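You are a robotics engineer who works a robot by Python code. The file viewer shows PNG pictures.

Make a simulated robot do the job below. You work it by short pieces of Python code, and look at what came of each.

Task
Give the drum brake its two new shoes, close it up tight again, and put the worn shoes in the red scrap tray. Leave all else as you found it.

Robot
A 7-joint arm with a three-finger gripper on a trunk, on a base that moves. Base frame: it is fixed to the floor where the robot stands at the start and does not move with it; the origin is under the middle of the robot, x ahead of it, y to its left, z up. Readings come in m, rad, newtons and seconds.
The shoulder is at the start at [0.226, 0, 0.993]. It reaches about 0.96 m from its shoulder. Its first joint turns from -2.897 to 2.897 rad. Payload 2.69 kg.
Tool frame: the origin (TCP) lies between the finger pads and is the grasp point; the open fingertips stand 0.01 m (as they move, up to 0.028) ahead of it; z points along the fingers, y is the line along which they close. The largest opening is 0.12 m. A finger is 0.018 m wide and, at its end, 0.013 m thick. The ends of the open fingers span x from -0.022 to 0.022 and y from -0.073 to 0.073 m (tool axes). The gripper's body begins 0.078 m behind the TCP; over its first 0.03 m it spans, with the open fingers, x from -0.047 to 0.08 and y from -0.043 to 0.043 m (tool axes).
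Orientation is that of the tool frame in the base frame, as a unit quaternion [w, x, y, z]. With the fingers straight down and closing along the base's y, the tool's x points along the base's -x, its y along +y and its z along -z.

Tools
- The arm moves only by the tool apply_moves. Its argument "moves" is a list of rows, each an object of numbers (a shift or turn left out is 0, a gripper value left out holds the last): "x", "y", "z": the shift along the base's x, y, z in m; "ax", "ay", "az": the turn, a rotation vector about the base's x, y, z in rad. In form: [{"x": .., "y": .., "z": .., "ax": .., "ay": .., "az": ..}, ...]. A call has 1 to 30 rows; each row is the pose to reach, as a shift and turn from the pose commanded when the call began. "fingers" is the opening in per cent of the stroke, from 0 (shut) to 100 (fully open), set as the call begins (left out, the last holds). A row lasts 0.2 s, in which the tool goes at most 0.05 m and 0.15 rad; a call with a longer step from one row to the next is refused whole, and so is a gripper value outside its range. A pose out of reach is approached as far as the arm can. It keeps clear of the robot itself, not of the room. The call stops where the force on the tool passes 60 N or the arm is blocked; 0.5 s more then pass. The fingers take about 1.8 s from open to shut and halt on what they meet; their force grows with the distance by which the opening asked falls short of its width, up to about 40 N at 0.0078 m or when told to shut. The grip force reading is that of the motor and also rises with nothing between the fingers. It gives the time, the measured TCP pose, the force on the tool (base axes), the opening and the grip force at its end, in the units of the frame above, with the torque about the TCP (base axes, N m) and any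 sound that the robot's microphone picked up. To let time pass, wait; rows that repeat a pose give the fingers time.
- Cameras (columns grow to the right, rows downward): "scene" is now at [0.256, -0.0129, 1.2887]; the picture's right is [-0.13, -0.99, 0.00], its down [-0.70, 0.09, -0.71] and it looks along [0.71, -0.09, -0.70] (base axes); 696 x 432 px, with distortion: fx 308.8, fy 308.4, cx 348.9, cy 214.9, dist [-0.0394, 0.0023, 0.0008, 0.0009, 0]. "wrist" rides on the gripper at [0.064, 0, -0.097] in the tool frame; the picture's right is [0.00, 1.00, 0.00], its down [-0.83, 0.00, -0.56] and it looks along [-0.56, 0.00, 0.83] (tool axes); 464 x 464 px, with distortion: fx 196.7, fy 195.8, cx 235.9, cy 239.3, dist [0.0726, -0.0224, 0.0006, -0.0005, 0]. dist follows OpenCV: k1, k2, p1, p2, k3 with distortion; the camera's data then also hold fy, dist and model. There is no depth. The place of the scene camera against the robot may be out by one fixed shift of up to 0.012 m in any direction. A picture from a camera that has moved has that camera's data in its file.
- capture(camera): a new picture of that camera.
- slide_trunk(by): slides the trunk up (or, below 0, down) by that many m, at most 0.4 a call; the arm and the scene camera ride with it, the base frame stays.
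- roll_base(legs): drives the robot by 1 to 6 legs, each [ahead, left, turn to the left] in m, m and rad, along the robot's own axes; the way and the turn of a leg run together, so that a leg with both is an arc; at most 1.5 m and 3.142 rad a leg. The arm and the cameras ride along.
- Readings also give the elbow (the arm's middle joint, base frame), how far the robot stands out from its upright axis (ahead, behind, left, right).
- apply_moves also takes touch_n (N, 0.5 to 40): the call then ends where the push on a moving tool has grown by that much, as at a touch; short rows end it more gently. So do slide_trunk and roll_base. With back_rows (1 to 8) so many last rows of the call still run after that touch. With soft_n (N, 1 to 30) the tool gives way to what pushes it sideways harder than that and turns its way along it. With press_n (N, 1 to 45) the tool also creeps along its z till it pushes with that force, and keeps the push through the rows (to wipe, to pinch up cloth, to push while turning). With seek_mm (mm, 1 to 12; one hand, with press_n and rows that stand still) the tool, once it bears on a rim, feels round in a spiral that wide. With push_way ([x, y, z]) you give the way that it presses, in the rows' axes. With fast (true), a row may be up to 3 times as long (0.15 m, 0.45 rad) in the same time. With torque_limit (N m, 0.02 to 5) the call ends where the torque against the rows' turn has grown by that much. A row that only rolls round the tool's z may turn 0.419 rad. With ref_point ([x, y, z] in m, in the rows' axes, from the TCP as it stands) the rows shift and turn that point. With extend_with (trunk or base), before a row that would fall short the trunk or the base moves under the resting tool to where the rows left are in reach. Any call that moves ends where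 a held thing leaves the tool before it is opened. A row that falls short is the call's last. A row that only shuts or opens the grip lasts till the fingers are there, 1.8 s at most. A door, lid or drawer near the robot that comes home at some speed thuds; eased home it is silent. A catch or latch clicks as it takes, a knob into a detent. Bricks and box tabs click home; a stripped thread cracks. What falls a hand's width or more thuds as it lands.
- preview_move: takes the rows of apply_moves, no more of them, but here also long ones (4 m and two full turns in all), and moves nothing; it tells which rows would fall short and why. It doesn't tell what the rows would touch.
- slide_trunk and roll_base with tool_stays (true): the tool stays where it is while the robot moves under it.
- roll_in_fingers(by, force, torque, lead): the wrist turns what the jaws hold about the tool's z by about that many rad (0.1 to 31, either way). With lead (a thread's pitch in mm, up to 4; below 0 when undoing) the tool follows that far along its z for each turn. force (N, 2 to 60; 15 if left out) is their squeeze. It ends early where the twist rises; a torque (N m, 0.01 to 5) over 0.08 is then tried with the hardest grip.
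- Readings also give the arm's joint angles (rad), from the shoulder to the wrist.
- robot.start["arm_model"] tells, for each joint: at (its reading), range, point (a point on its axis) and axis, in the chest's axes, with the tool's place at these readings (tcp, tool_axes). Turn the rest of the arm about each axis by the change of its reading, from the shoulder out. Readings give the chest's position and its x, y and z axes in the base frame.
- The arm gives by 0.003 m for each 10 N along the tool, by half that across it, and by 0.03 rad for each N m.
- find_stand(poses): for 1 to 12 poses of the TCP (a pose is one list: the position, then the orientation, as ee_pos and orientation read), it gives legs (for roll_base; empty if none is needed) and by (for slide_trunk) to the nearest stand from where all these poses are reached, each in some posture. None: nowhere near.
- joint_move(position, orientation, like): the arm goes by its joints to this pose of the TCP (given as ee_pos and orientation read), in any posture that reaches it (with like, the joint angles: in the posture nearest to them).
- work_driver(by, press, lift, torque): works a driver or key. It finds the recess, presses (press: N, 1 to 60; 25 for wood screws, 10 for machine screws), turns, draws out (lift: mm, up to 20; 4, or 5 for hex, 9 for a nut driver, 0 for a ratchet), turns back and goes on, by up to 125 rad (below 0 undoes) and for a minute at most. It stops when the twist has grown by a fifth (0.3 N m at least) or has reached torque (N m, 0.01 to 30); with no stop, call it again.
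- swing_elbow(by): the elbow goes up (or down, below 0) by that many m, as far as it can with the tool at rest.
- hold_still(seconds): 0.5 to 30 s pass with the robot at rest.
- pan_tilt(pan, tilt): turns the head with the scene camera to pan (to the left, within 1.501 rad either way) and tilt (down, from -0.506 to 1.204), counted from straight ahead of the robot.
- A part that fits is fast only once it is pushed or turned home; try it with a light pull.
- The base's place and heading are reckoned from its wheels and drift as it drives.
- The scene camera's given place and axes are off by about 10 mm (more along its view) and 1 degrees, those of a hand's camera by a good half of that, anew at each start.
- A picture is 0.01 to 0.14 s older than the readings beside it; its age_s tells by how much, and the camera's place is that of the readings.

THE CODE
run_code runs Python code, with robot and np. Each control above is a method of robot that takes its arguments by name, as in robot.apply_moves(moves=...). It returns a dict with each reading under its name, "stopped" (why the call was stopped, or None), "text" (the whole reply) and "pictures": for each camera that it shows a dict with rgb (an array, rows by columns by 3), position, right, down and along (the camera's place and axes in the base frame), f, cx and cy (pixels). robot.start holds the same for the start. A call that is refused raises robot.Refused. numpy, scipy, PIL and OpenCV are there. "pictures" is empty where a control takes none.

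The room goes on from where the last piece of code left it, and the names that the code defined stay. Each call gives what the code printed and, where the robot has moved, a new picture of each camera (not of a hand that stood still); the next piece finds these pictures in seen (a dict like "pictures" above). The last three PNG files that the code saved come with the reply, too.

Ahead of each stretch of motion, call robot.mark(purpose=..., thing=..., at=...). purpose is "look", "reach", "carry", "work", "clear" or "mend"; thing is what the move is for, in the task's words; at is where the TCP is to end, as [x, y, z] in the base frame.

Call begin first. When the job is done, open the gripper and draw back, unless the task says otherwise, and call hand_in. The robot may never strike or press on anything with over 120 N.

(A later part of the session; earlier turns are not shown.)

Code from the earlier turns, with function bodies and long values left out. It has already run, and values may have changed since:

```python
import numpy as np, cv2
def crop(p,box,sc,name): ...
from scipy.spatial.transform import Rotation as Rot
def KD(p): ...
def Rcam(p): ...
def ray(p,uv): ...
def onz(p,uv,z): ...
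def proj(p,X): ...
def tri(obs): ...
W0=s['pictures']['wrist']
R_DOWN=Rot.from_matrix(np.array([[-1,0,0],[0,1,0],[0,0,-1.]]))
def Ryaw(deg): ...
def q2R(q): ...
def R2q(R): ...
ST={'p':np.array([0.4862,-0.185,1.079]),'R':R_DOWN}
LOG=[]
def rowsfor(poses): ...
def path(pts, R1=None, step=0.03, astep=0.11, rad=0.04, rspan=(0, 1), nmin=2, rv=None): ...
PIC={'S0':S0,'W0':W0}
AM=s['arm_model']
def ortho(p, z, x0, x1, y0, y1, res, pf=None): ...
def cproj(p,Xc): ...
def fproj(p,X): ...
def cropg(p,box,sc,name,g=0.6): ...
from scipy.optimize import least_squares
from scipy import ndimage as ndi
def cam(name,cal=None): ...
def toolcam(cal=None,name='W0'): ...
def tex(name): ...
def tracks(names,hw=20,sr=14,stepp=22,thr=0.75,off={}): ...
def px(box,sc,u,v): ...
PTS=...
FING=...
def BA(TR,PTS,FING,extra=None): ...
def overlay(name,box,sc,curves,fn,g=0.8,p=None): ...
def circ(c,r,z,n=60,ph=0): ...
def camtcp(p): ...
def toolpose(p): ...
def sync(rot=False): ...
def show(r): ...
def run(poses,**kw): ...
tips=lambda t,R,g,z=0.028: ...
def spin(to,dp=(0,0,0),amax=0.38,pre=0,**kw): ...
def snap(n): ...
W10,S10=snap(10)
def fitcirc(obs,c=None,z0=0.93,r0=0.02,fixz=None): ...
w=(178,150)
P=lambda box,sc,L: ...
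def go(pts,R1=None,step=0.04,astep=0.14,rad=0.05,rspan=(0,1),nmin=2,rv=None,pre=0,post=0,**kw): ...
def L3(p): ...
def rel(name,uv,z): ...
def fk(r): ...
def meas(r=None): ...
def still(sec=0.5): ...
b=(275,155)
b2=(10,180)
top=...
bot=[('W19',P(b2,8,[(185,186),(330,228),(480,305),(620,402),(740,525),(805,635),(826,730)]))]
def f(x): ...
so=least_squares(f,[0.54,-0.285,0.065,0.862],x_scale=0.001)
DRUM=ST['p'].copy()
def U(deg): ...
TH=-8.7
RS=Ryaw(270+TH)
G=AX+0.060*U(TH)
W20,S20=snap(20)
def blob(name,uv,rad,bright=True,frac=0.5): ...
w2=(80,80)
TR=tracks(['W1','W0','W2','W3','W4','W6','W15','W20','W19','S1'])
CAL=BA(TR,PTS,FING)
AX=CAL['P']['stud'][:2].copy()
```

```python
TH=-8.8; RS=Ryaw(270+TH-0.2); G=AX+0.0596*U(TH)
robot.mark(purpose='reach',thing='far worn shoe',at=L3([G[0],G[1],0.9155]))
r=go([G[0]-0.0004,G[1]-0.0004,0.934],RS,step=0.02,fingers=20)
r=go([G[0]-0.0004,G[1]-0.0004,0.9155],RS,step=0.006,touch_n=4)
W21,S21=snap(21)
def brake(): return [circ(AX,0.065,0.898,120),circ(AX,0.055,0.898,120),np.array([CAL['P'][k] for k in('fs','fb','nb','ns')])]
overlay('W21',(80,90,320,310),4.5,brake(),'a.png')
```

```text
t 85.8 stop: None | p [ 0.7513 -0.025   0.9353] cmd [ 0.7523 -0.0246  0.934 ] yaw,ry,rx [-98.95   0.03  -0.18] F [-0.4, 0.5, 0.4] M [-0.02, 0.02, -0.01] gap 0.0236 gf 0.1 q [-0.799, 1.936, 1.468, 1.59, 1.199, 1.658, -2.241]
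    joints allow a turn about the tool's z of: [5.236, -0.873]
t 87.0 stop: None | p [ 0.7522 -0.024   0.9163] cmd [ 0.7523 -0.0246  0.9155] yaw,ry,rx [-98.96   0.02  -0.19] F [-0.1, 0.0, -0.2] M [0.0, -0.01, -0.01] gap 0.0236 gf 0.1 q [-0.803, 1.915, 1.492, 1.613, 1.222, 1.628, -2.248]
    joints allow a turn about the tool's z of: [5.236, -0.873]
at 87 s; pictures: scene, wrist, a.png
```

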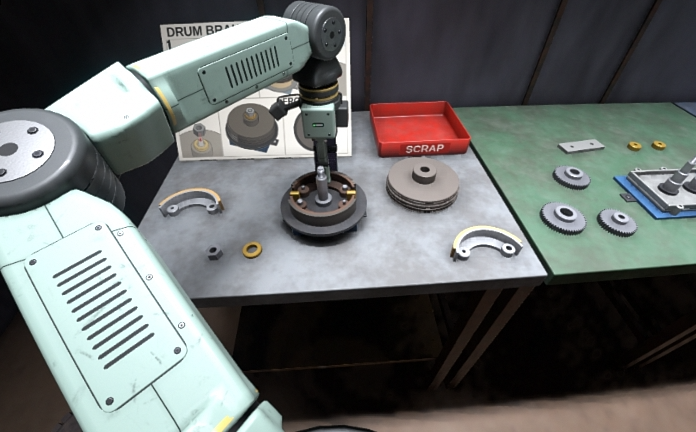

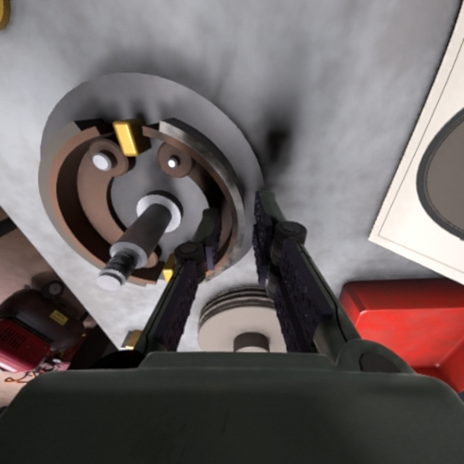

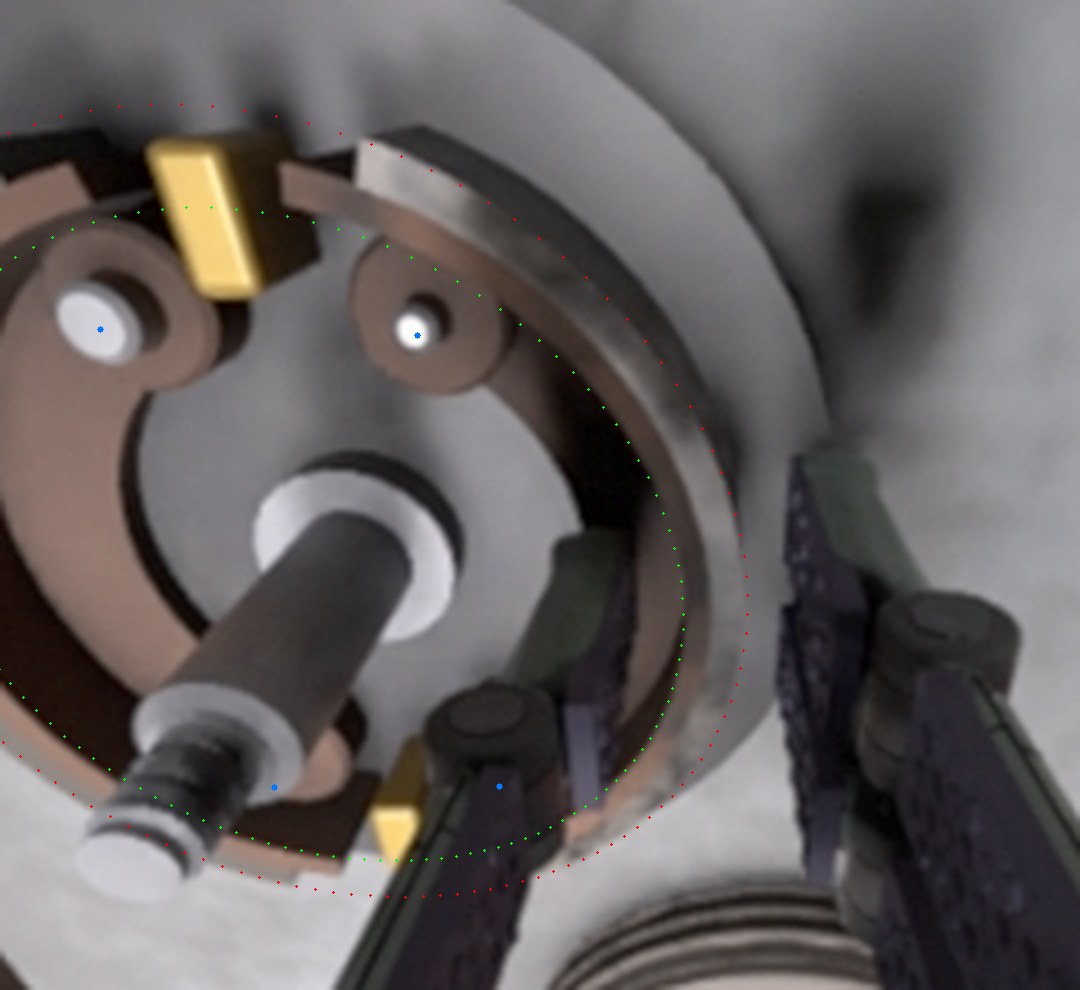

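```python
r=run([(ST['p'].copy(),ST['R'])]*2,fingers=0)
W22,S22=snap(22); FAR_SEAT=meas()
overlay('W22',(80,90,320,310),4.5,brake(),'a.png')
robot.mark(purpose='carry',thing='far worn shoe',at=[0.99,-0.27,0.885])
r=go(ST['p']+[0,0,0.03],step=0.005,touch_n=15)
W23,S23=snap(23)
overlay('W23',(80,90,320,310),4.5,brake(),'b.png')
print([onz(cam('S20'),uv,0.8365) for uv in[(381,156),(467,153)]],[onz(cam('S20'),uv,0.872) for uv in[(378,142),(471,139),(370,103),(449,100.5)]])
cropg(S20,(355,85,485,170),8,'c.png',g=0.9)
```

```text
t 88.2 stop: None | p [ 0.7523 -0.0232  0.9157] cmd [ 0.7523 -0.0246  0.9155] yaw,ry,rx [-98.9    0.04  -0.21] F [1.3, 0.1, 0.0] M [-0.06, -0.03, -0.05] gap 0.0102 gf 39.6 q [-0.805, 1.913, 1.492, 1.613, 1.223, 1.628, -2.248]
    mean force: [0.44, -0.11, 0.02]
    joints allow a turn about the tool's z of: [5.236, -0.873]
t 90.2 stop: None | p [ 0.7518 -0.0236  0.9473] cmd [ 0.7523 -0.0246  0.9455] yaw,ry,rx [-98.94  -0.07  -0.21] F [-0.3, 0.5, -0.3] M [-0.04, 0.01, 0.01] gap 0.0102 gf 40.3 q [-0.799, 1.953, 1.457, 1.574, 1.185, 1.672, -2.232]
    joints allow a turn about the tool's z of: [5.236, -0.873]
[array([ 0.8744, -0.1669,  0.8365]), array([ 0.8567, -0.3794,  0.8365])] [array([ 0.8819, -0.159 ,  0.872 ]), array([ 0.8631, -0.3827,  0.872 ]), array([ 1.086 , -0.1771,  0.872 ]), array([ 1.0686, -0.4049,  0.872 ])]
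at 90 s; pictures: scene, wrist, a.png, b.png, c.png
```

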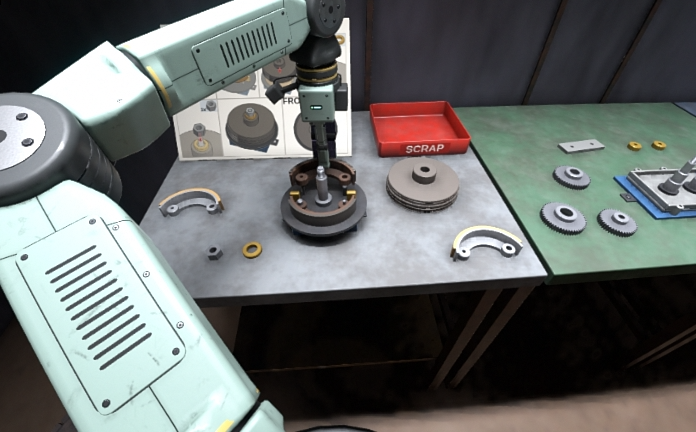

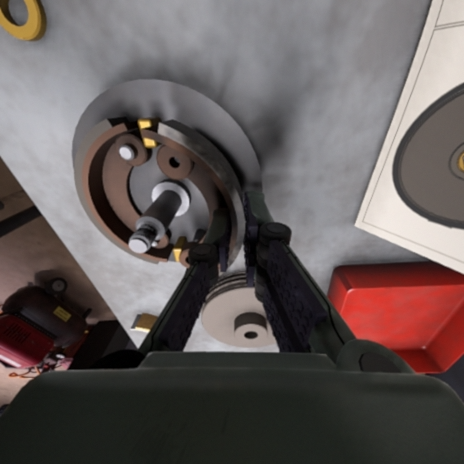

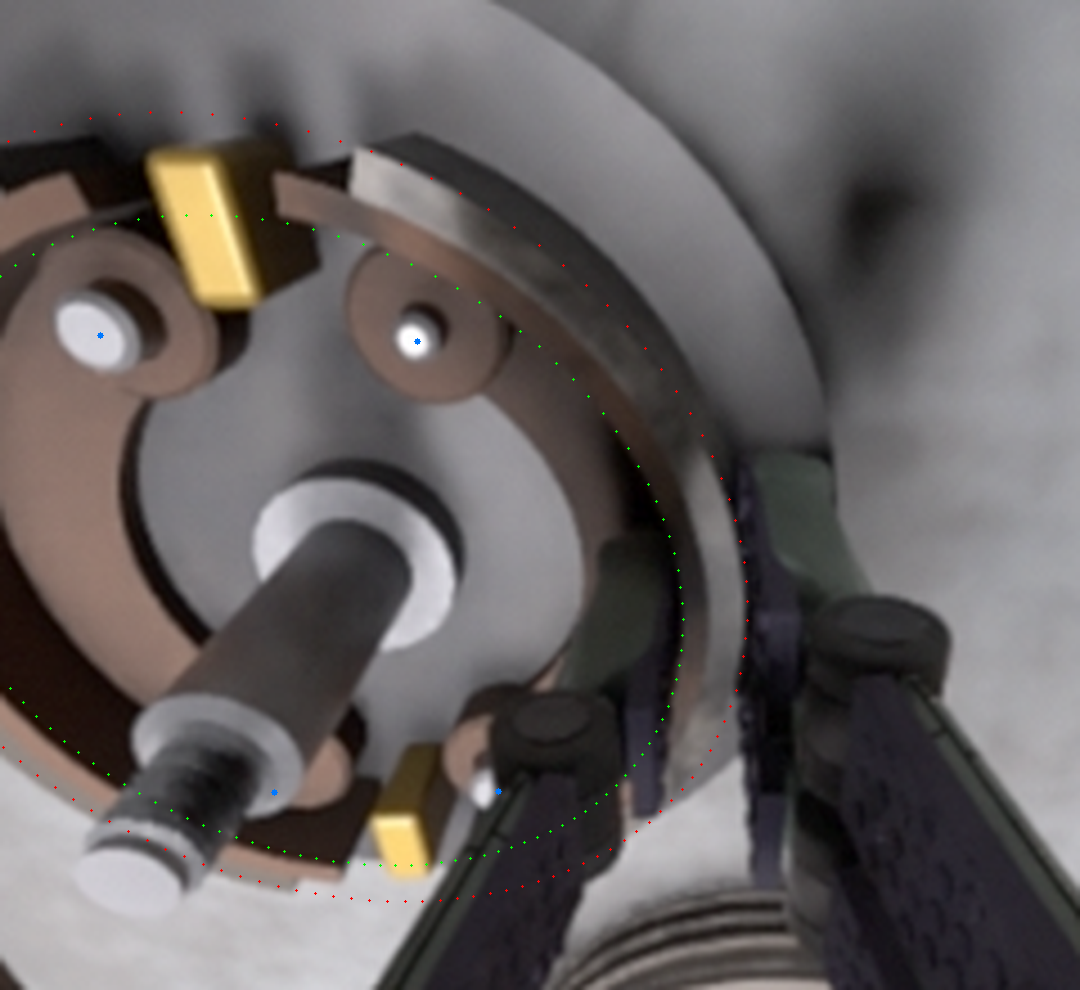

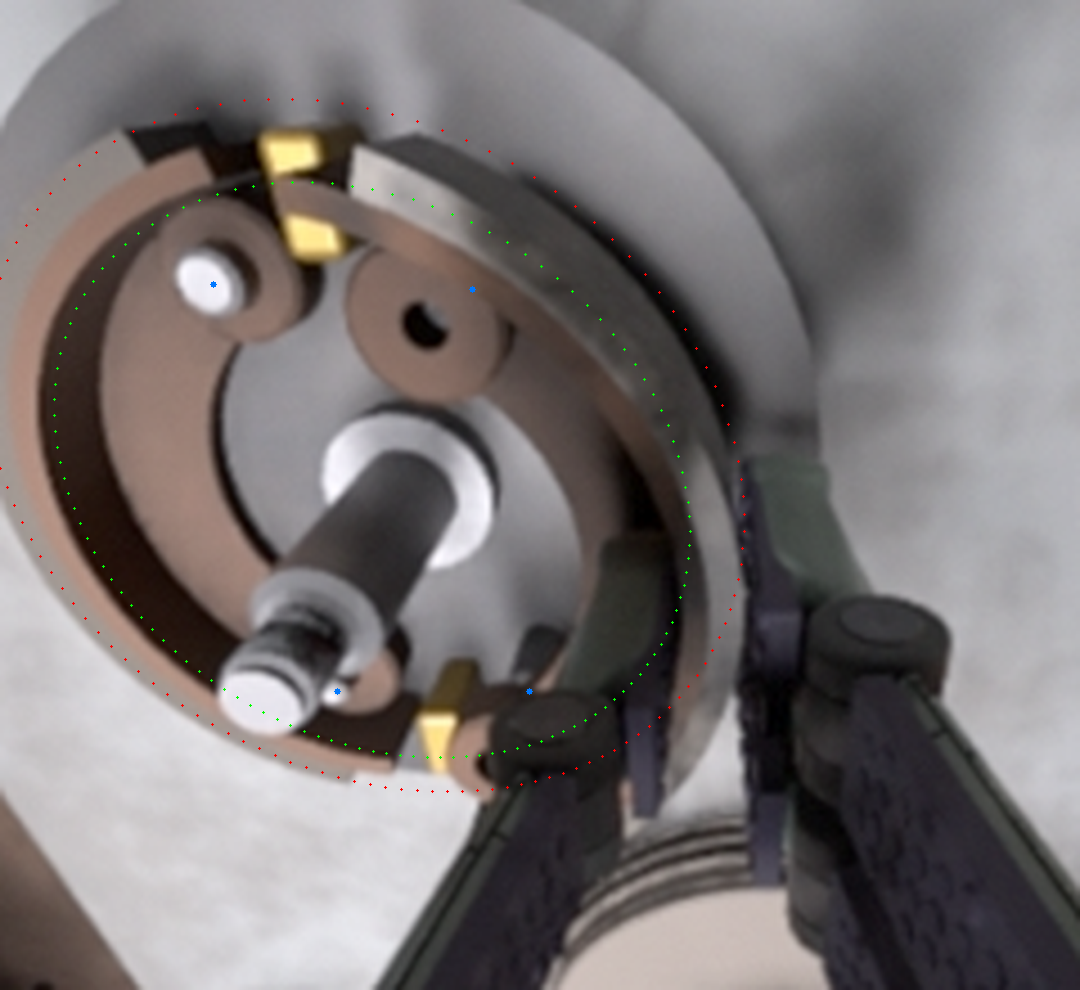

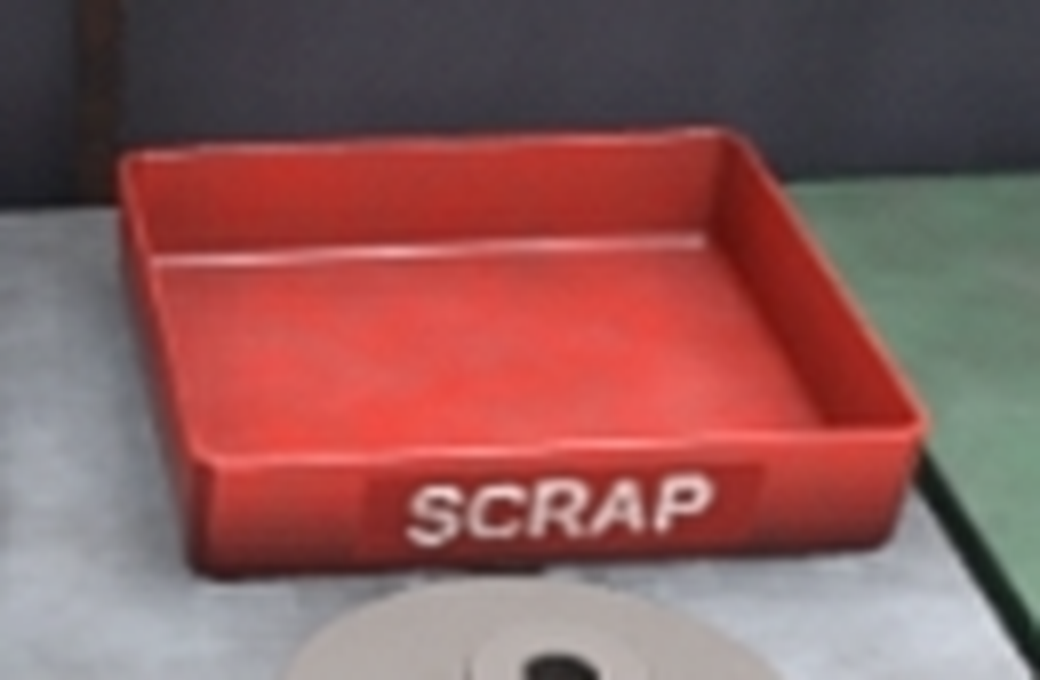

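```python
tb=(355,85)
print('rim FL',tri([(cam('S20'),px(tb,8,200,462)),(cam('W1'),px((130,170),4.5,205,560)),(cam('W20'),(351,262))]))
for z in(0.878,): print([onz(cam('S20'),px(tb,8,*uv),z) for uv in[(195,465),(930,428),(120,155),(735,128)]])
print('tire',[onz(cam('W0'),uv,z)[:2] for uv,z in[((364,130),0.1),((380,80),0.1),((415,42),0.1),((455,22),0.1)]])
print('legs',[onz(cam('S10'),uv,0)[:2] for uv in[(435,388),(455,385),(250,398)]])
print(robot.preview_move(moves=rowsfor([([0.80,-0.26,1.0],RS),([0.995,-0.262,0.885],RS)]))['text'])
print(robot.find_stand(poses=[[0.995,-0.262,0.885]+R2q(RS),[0.995,-0.262,0.96]+R2q(RS),[0.62,0.12,0.868]+R2q(RS),[0.694,-0.015,1.05]+R2q(RS),[0.596,-0.286,0.88]+R2q(RS),[0.635,-0.005,0.915]+R2q(RS)])['text'])
cropg(S10,(50,280,600,432),2,'a.png',g=0.45);cropg(W0,(100,0,464,200),3,'b.png',g=0.6)
```

```text
rim FL (array([ 0.8999, -0.1692,  0.8598]), [0.0021333796685744943, 0.005129228222985, 0.00609529818181576])
[array([ 0.8697, -0.1583,  0.878 ]), array([ 0.8583, -0.3783,  0.878 ]), array([ 1.0685, -0.1723,  0.878 ]), array([ 1.0575, -0.3916,  0.878 ])]
tire [array([0.5249, 0.4047]), array([0.3465, 0.401 ]), array([0.2342, 0.4863]), array([0.1751, 0.6096])]
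legs [array([ 0.5542, -0.36  ]), array([ 0.5532, -0.4378]), array([0.6121, 0.3265])]
would fall short: row 2 (row 2: the arm is stretched; short by 0.147 m and 0.0 rad; no clear posture reaches the last pose from here; it does with the base 0.2 m ahead and 0.0 to the left; with extend_with the robot looks for a place from which the rows are in reach)
legs: [[0.225, 0.0, 0.0], [0.0, 0.0, -0.524]]
by: 0.0
at 90 s; pictures: scene, wrist, a.png, b.png
```

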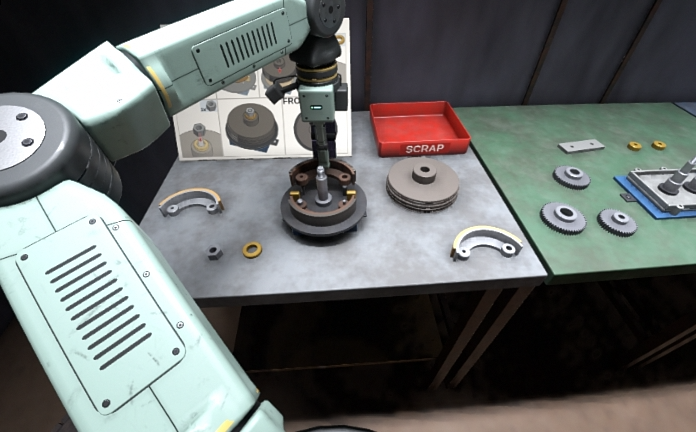

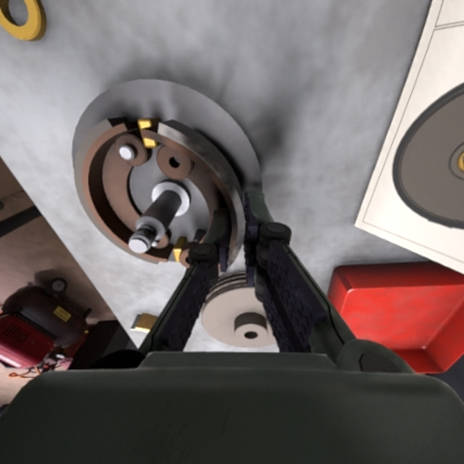

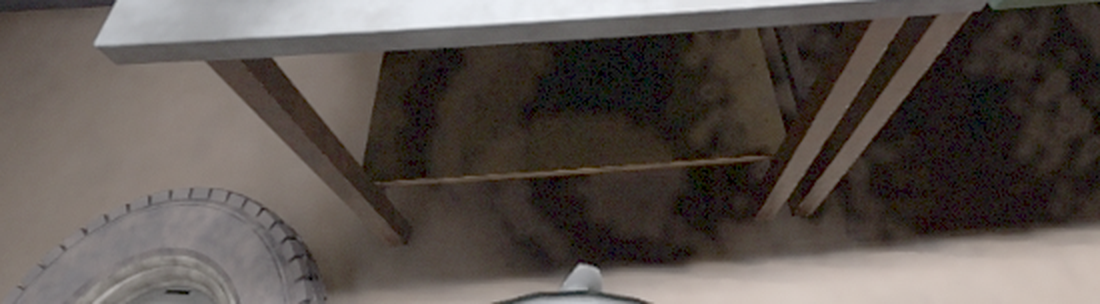

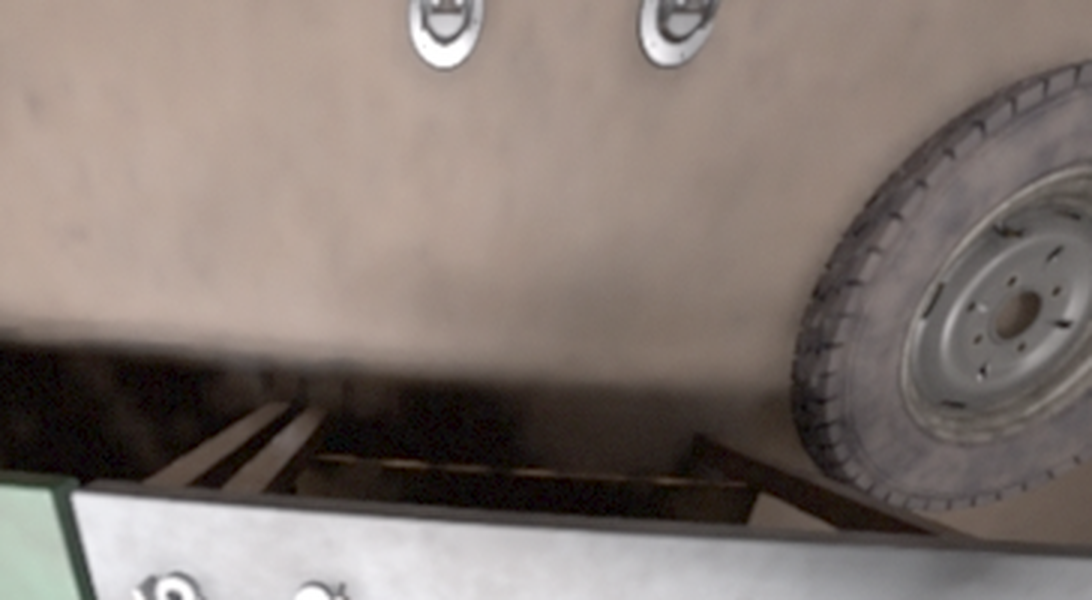

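```python
RT=Ryaw(266)
robot.mark(purpose='carry',thing='far worn shoe',at=[0.985,-0.25,0.885])
r=go([ST['p']+[0.012,0,0.045],[0.80,-0.185,0.985]],RT,rad=0.04,rspan=(0.2,1))
W24,S24=snap(24)
r=robot.roll_base(legs=[[0.14,-0.07,0.0]])
print(r['text'])
```

```text
t 92.1 stop: None | p [ 0.7997 -0.1869  0.9852] cmd [ 0.8   -0.185  0.985] yaw,ry,rx [-93.63  -0.07   0.24] F [0.0, 0.3, -0.5] M [-0.02, -0.05, -0.04] gap 0.0102 gf 40.1 q [-0.295, 1.995, 1.56, 1.138, 1.189, 1.756, -2.388]
    joints allow a turn about the tool's z of: [5.411, -0.698]
time: 93.8
ee_pos: [0.938, -0.2564, 0.9854]
orientation: [-0.001, 0.729, 0.684, 0.002]
contact_force: [0.3, -0.4, -1.1]
moment: [0.05, -0.03, -0.01]
finger_gap: 0.0102
gripper_force: 39.8
joint angles: [-0.295, 1.995, 1.56, 1.138, 1.189, 1.756, -2.388]
elbow: [0.6901, -0.0077, 1.1412]
trunk travel left (down, up): [-0.572, 0.042]
robot x, y, heading: [0.1409, -0.0715, -0.005]
stands out: [0.851, 0.306, 0.306, 0.306]
chest position: [0.2649, -0.0688, 0.9944]
chest axes: [[1.0, 0.0001, -0.0005], [-0.0001, 1.0, 0.0002], [0.0005, -0.0002, 1.0]]
head pan, tilt: [-0.129, 0.778]
at 94 s; pictures: scene, wrist
```

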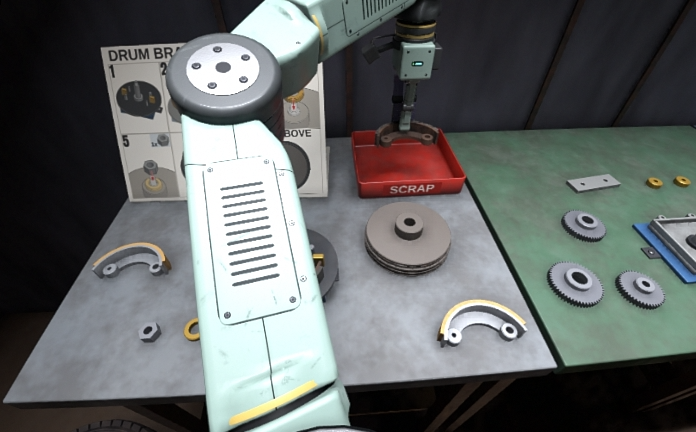

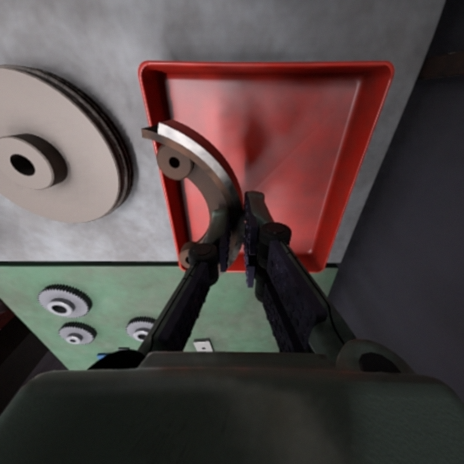

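```python
def fk(r):
    q=r['joint angles']; p=np.array(AM['tcp'],float); R=np.array(AM['tool_axes']).T
    for i in range(6,-1,-1):
        a=np.array(AM['axis'][i]);a/=np.linalg.norm(a); M=Rot.from_rotvec(a*(q[i]-AM['at'][i])).as_matrix(); c=np.array(AM['point'][i])
        p=c+M@(p-c); R=M@R
    C=np.array(r['chest axes']).T
    ch=r['sc']-C@np.array([0.1295,-0.0141,0.2962]) if 'sc' in r else np.array([0.1265+0.7*C[0,2],0.0012+0.7*C[1,2],r.get('cz',0.9929)])
    return ch+C@p, Rot.from_matrix(C@R)
def meas(r=None):
    r=r or LOG[-1]
    if 'cz' not in r and 'sc' not in r: r['sc']=robot.capture(camera='scene')['pictures']['scene']['position']
    p1,R1=fk(r); return 0.82*p1+0.18*np.array(r['ee_pos']),Rot.concatenate([R1,q2R(r['orientation'])]).mean()
show(r); W25,S25=snap(25)
dB=S25['position']-S24['position']; print(dB,S25['right'],S24['right'])
ST['p']=ST['p']+[dB[0],dB[1],0]
TR2=tracks(['S1','S25'],thr=0.8)
A=np.array([onz(cam('S1'),o['S1'],CAL['zt'])[:2] for _,o in TR2]);B=np.array([onz(cam('S25'),o['S25'],CAL['zt'])[:2] for _,o in TR2])
print(len(A),np.c_[A,(B-A)*1000].round(2))
for nm,a,b_ in(('FL',(357.5,182),(139,62)),('BL',(351,132),(395,61)),('BR',(441,128),(324,271))):
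    print(nm,tri([(cam('S25'),a),(cam('W25'),b_)]))
print([onz(cam('W25'),uv,0.840) for uv in[(166,79),(361,79),(309,250)]])
print(robot.preview_move(moves=rowsfor([([0.98,-0.25,0.95],RT),([0.985,-0.25,0.88],RT)]))['text'])
```

```text
t 93.8 stop: None | p [ 0.9386 -0.2559  0.985 ] cmd [ 0.8   -0.185  0.985] yaw,ry,rx [-93.63  -0.06   0.24] F [0.3, -0.4, -1.1] M [0.05, -0.03, -0.01] gap 0.0102 gf 39.8 q [-0.295, 1.995, 1.56, 1.138, 1.189, 1.756, -2.388]
[ 0.139  -0.0694 -0.0002] [-0.128  -0.9918 -0.0001] [-0.1281 -0.9918  0.    ]
35 [[ 0.7   0.26  0.82  0.34]
 [ 0.7   0.23  0.82  0.48]
 [ 0.67  0.3   0.59  0.47]
 [ 0.67  0.28  0.72  0.6 ]
 [ 0.67  0.26  0.73  0.42]
 [ 0.67  0.23  0.8   0.44]
 [ 0.67  0.21  0.65  0.47]
 [ 0.67  0.19  0.32  0.52]
 [ 0.67 -0.32  0.26  0.79]
 [ 0.65  0.3   0.61  0.42]
 [ 0.65  0.28  0.51  0.42]
 [ 0.65  0.26  0.57  0.41]
 [ 0.63  0.3   0.65  0.28]
 [ 0.63  0.28  0.41  0.27]
 [ 0.63  0.26  0.47  0.41]
 [ 0.63 -0.14  0.87  0.98]
 [ 0.63 -0.16  0.35  1.2 ]
 [ 0.63 -0.18 -0.14  0.97]
 [ 0.63 -0.21 -0.14  1.3 ]
 [ 0.63 -0.23 -0.21  1.98]
 [ 0.61  0.3   0.84  0.37]
 [ 0.61  0.28  0.69  0.34]
 [ 0.61  0.26  0.64  0.48]
 [ 0.61 -0.12  0.29  1.37]
 [ 0.61 -0.14 -0.04  1.06]
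 [ 0.61 -0.16  0.45  0.9 ]
 [ 0.61 -0.18  0.36  0.95]
 [ 0.59  0.23  0.92  0.64]
 [ 0.59 -0.12  0.59  1.17]
 [ 0.59 -0.14  0.16  1.47]
 [ 0.59 -0.16  0.5   0.96]
 [ 0.59 -0.18  0.57  0.78]
 [ 0.56 -0.12  0.57  1.2 ]
 [ 0.56 -0.14  0.33  1.19]
 [ 0.56 -0.16  0.3   0.95]]
FL (array([ 0.8692, -0.1565,  0.8808]), [0.0008538108567686149, 0.0008538108567687004])
BL (array([ 1.0637, -0.1693,  0.8785]), [0.00011006450546540283, 0.00011006450546536135])
BR (array([ 1.0561, -0.3941,  0.8735]), [0.001632534504272468, 0.0016325345042724996])
[array([ 0.8757, -0.1642,  0.84  ]), array([ 1.0596, -0.1764,  0.84  ]), array([ 1.0426, -0.3786,  0.84  ])]
every row is in reach
at 94 s; pictures: scene, wrist
```

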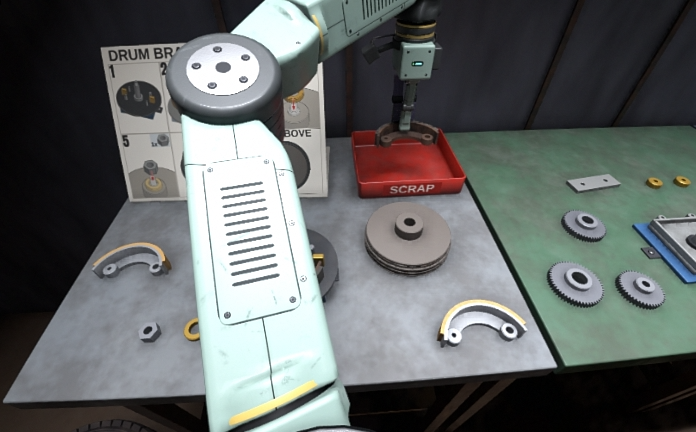

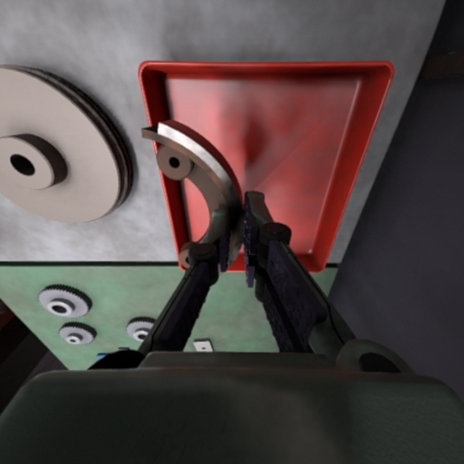

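```python
print(robot.preview_move(moves=rowsfor([([0.985,-0.25,0.95],RT),([0.992,-0.25,0.88],RT)]))['text'])
robot.mark(purpose='carry',thing='far worn shoe',at=[0.988,-0.25,0.884])
r=go([[0.982,-0.25,0.95],[0.988,-0.25,0.894]],RT,step=0.028)
if r['stopped'] is None:
    r=go([0.988,-0.25,0.877],step=0.003,touch_n=3.5)
W26,S26=snap(26)
```

```text
every row is in reach
t 95.2 stop: None | p [ 0.9881 -0.252   0.8937] cmd [ 0.988 -0.25   0.894] yaw,ry,rx [-93.66  -0.04   0.25] F [-0.8, -0.6, -0.8] M [-0.02, -0.05, -0.02] gap 0.0096 gf 40.0 q [-0.23, 1.857, 1.662, 1.018, 1.283, 1.648, -2.292]
    joints allow a turn about the tool's z of: [5.236, -0.698]
t 97.0 stop: stopped in row 7: the force on the tool changed by as much as was asked; the commanded pose now lies on the row's line, as far along as the tool got | p [ 0.9885 -0.2518  0.8834] cmd [ 0.9885 -0.2518  0.8834] yaw,ry,rx [-93.63   0.04   0.18] F [0.3, -0.2, 0.6] M [-0.04, -0.02, 0.01] gap 0.0096 gf 40.1 q [-0.234, 1.843, 1.667, 1.028, 1.29, 1.634, -2.297]
    joints allow a turn about the tool's z of: [5.236, -0.698]
    stopped in row 7: the force on the tool changed by as much as was asked; the commanded pose now lies on the row's line, as far along as the tool got
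at 97 s; pictures: scene, wrist
```

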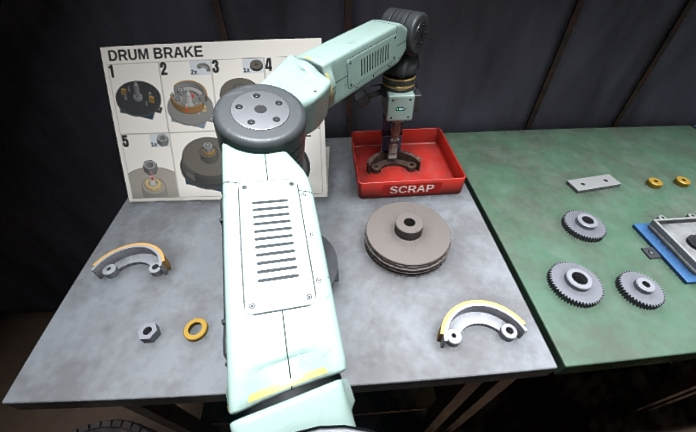

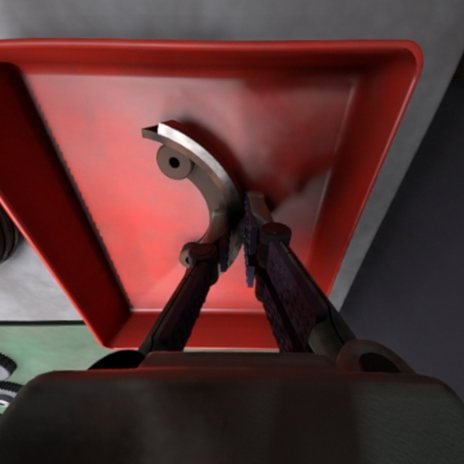

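```python
SH=np.array([0.0005,0.0007]); AX=CAL['P']['stud'][:2]+SH
PINS={k:CAL['P'][k]+np.r_[SH,0] for k in('fs','fb','nb','ns')}
def brake(): return [circ(AX,0.065,0.898,120),circ(AX,0.055,0.898,120),np.array(list(PINS.values())+[np.r_[AX,0.9516]])]
robot.mark(purpose='clear',thing='far worn shoe',at=L3(ST['p']))
r=run([(ST['p'].copy(),ST['R'])],fingers=22)
GN=AX-0.0577*U(TH)
robot.mark(purpose='reach',thing='near worn shoe',at=L3([GN[0],GN[1],0.9155]))
ps=path([[0.982,-0.252,0.965],[0.80,-0.235,0.995],[GN[0]+0.01,-0.08,0.99],[GN[0],GN[1],0.975],[GN[0],GN[1],0.942]],RS,step=0.045,rad=0.07,rspan=(0.2,0.9))
print(robot.preview_move(moves=rowsfor(ps))['text'],len(ps))
r=run(ps+[ps[-1]])
W27,S27=snap(27)
overlay('W27',(160,70,400,290),4.5,brake(),'a.png');overlay('S27',(220,200,360,330),8,brake(),'b.png')
```

```text
t 97.7 stop: None | p [ 0.9878 -0.2502  0.8837] cmd [ 0.9885 -0.2518  0.8834] yaw,ry,rx [-93.62   0.02   0.17] F [-0.4, -0.2, 0.1] M [0.03, -0.03, 0.01] gap 0.026 gf 0.1 q [-0.241, 1.845, 1.667, 1.037, 1.288, 1.632, -2.299]
    mean force: [-0.03, 0.24, -0.15]
    joints allow a turn about the tool's z of: [5.236, -0.698]
every row is in reach 17
t 101.5 stop: None | p [ 0.6336 -0.0054  0.9422] cmd [ 0.6373 -0.0056  0.942 ] yaw,ry,rx [-99.18  -0.11  -0.07] F [-0.4, -0.4, 0.1] M [-0.02, -0.02, 0.01] gap 0.026 gf 0.1 q [-1.534, 1.855, 1.038, 2.388, 0.988, 1.698, -2.381]
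    joints allow a turn about the tool's z of: [5.585, -0.349]
at 102 s; pictures: scene, wrist, a.png, b.png
```

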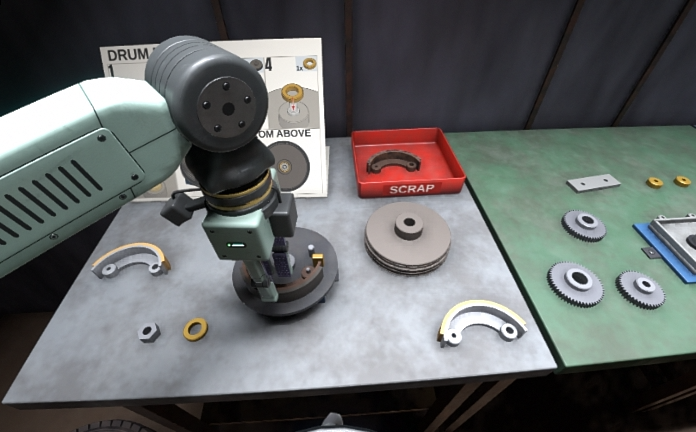

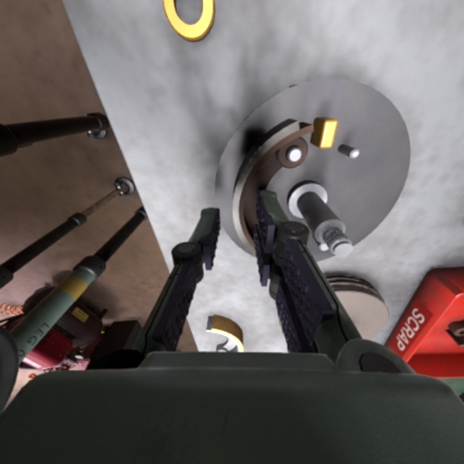

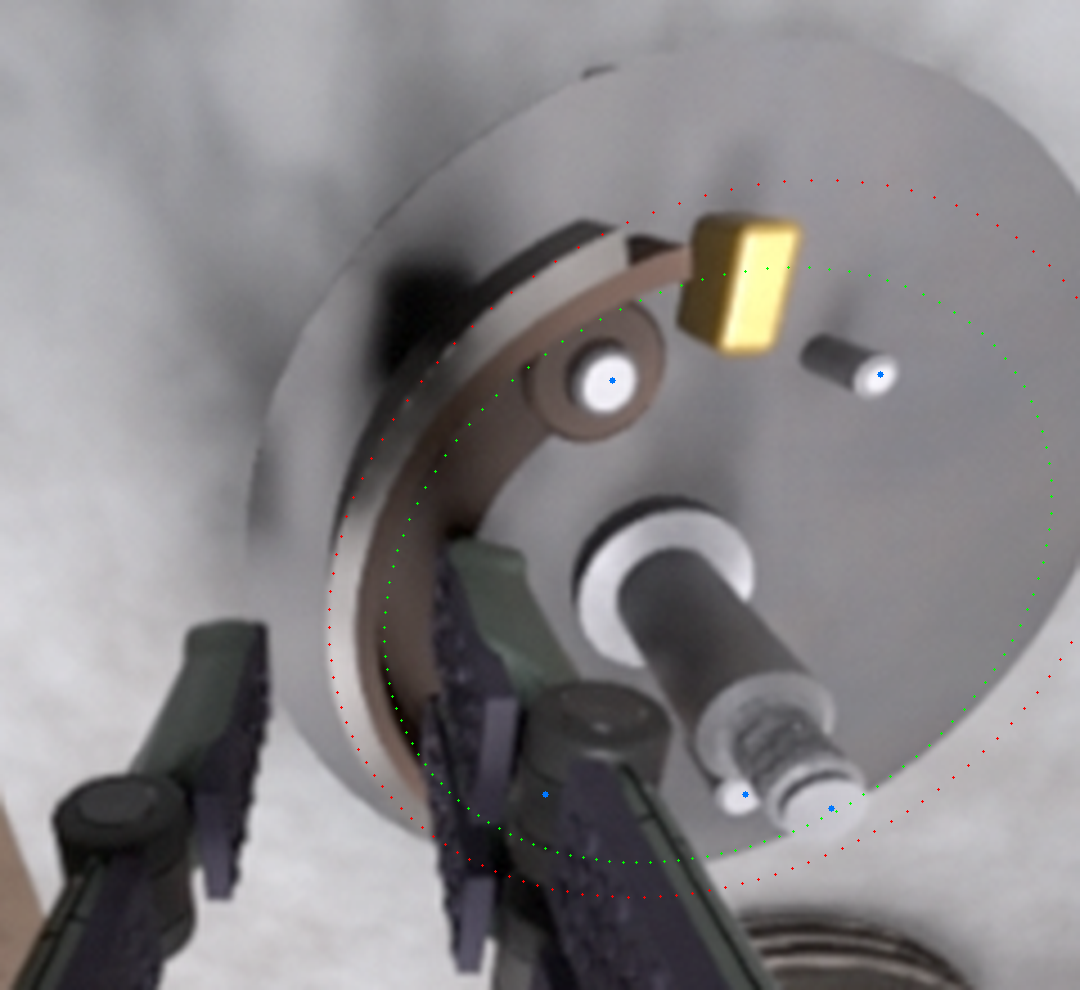

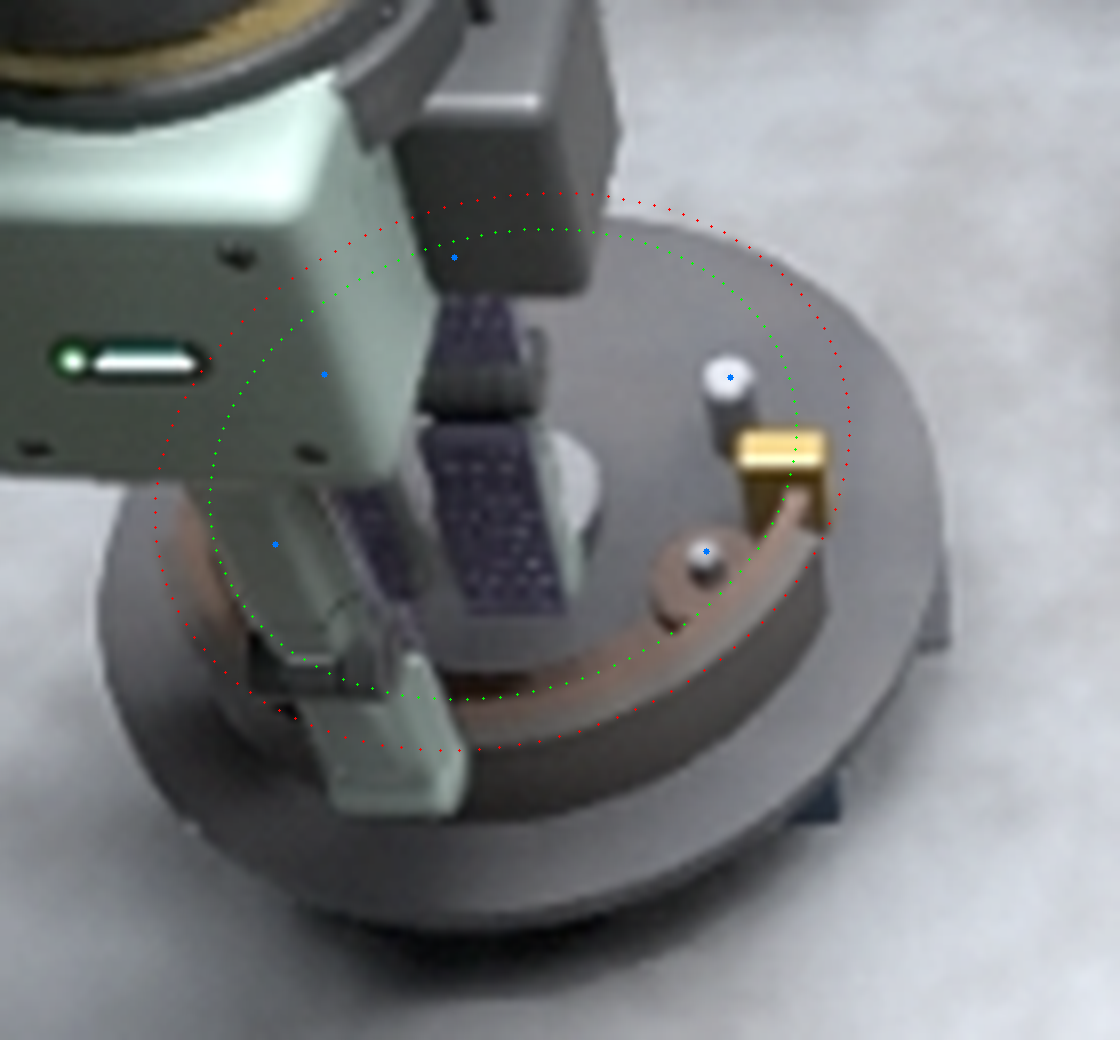

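```python
PINS['stud']=np.r_[AX,0.9516]
PRAD={'fs':0.003,'ns':0.003,'fb':0.005,'nb':0.005,'stud':0.0055}
def fix(name,keys=(),man={},quiet=False):
    CAL['v'].pop(name,None); c=cam(name); obs=dict(man)
    for k in keys:
        uv=fproj(c,PINS[k])[0]; dist=(PINS[k]-c['position'])@c['along']; rp=PRAD[k]*197/dist
        g=cv2.GaussianBlur(np.asarray(c['rgb']).astype(np.float32).min(2),(0,0),rp*0.5); u0,v0=np.round(uv).astype(int); sub=g[v0-4:v0+5,u0-4:u0+5]
        a,b=np.unravel_index(sub.argmax(),sub.shape); uv=np.array([u0-4+b,v0-4+a],float)
        for _ in range(2): uv=blob(name,uv,rp*1.2+2,frac=0.6)
        obs[k]=uv
    def f(v):
        cal=dict(CAL); cal['v']={name:v}; cc=cam(name,cal)
        return np.r_[v[:2]/0.002,v[2]/0.0007,v[3:]/0.0012,np.concatenate([(fproj(cc,PINS[k])[0]-uv)/0.3 for k,uv in obs.items()])]
    so=least_squares(f,np.zeros(6),x_scale=0.001); CAL['v'][name]=so.x; t,R=cam(name)['tool']
    if not quiet: print(name,'corr',so.x,'res px',(so.fun[6:]*0.3).round(2),'tool',t,(R*R_DOWN.inv()).as_euler('zyx',degrees=True).round(2))
    return t,R
fix('W27',['fs','nb','fb'])
r=go([GN[0]+0.0006,GN[1]-0.0003,0.9155],RS,step=0.006,touch_n=4)
W28,S28=snap(28); fix('W28',['fs','nb']); print(GN)
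overlay('W28',(160,80,400,300),4.5,brake(),'a.png')
```

```text
W27 corr [ 0.0007  0.0003 -0.0005 -0.0004  0.0002  0.0011] res px [-0.45 -0.08 -0.06  0.05  0.7  -0.04] tool [ 0.6343 -0.0052  0.9416] [-98.99  -0.1   -0.1 ]
t 103.3 stop: None | p [ 0.636  -0.0052  0.9152] cmd [ 0.6379 -0.0059  0.9155] yaw,ry,rx [-99.07  -0.18  -0.1 ] F [0.0, 0.5, -0.3] M [0.03, 0.03, 0.0] gap 0.026 gf 0.1 q [-1.534, 1.831, 1.11, 2.426, 1.054, 1.656, -2.389]
    joints allow a turn about the tool's z of: [5.585, -0.524]
W28 corr [-0.      0.0006 -0.0007 -0.      0.0003  0.0001] res px [-0.22 -0.15  0.23  0.1 ] tool [ 0.6358 -0.0048  0.9146] [-98.99  -0.19  -0.07]
[ 0.6373 -0.0056]
at 103 s; pictures: scene, wrist, a.png
```

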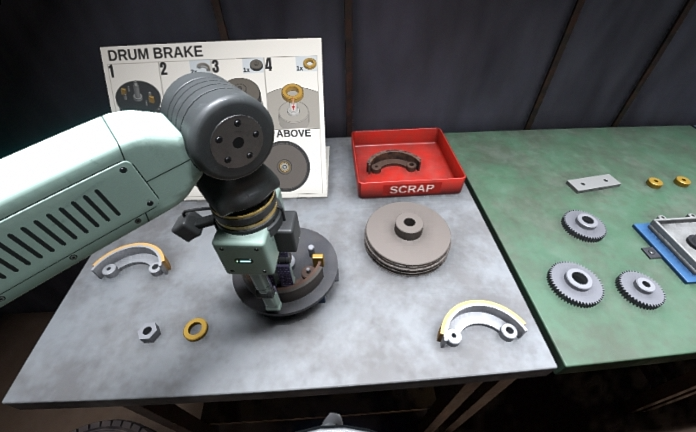

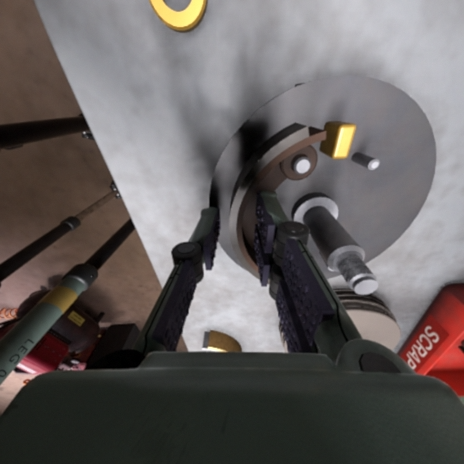

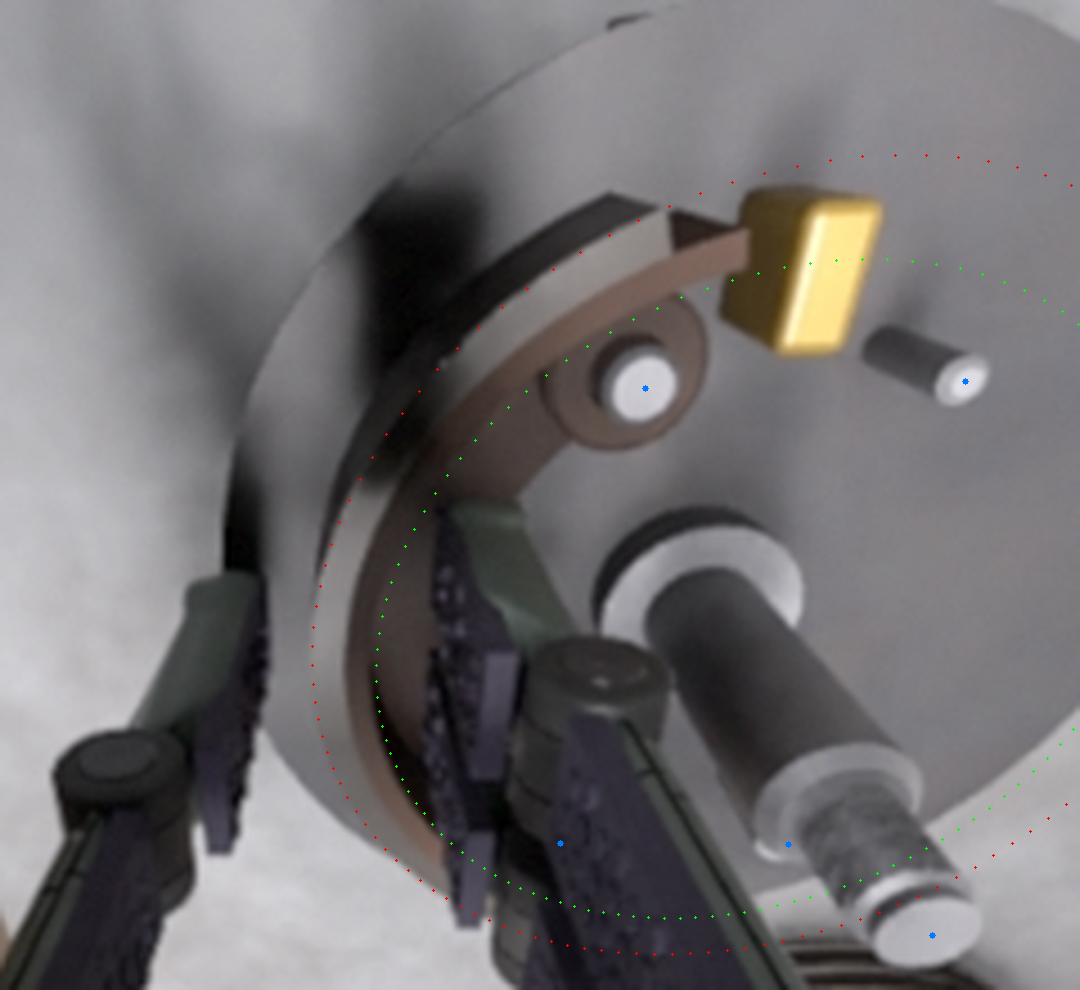

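```python
r=run([(ST['p']+[0.001,-0.0006,0],ST['R'])]*5,fingers=0)
W29,S29=snap(29); NEAR_SEAT=fix('W29',['fs','nb'])
overlay('W29',(160,80,400,300),4.5,brake(),'a.png')
F=np.array(r['contact_force'])
if np.linalg.norm(F)<12 and r['finger_gap']>0.009:
    robot.mark(purpose='carry',thing='near worn shoe',at=[0.897,-0.297,0.884])
    r=go(ST['p']+[F[0]*0.00012,F[1]*0.00012,0.03],step=0.005,touch_n=15)
    W30,S30=snap(30)
    overlay('W30',(160,80,400,300),4.5,brake(),'b.png')
```

```text
t 104.3 stop: None | p [ 0.6363 -0.0055  0.9152] cmd [ 0.6389 -0.0065  0.9155] yaw,ry,rx [-98.69  -0.12  -0.02] F [-1.4, 2.0, 0.9] M [0.02, 0.04, 0.21] gap 0.0142 gf 34.0 q [-1.531, 1.834, 1.112, 2.424, 1.054, 1.655, -2.396]
    mean force: [-1.18, 0.78, -0.1]
    joints allow a turn about the tool's z of: [5.585, -0.524]
W29 corr [ 0.0001  0.0001 -0.0012 -0.0001  0.0004 -0.0001] res px [-0.36 -0.09  0.37  0.02] tool [ 0.6366 -0.0056  0.9142] [-98.6   -0.07  -0.06]
t 106.3 stop: None | p [ 0.6365 -0.0072  0.946 ] cmd [ 0.6387 -0.0063  0.9455] yaw,ry,rx [-99.07  -0.13  -0.05] F [-0.4, 0.3, -0.9] M [-0.04, 0.02, -0.03] gap 0.0142 gf 39.6 q [-1.527, 1.869, 1.037, 2.374, 0.979, 1.695, -2.379]
    joints allow a turn about the tool's z of: [5.585, -0.349]
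at 106 s; pictures: scene, wrist, a.png, b.png
```

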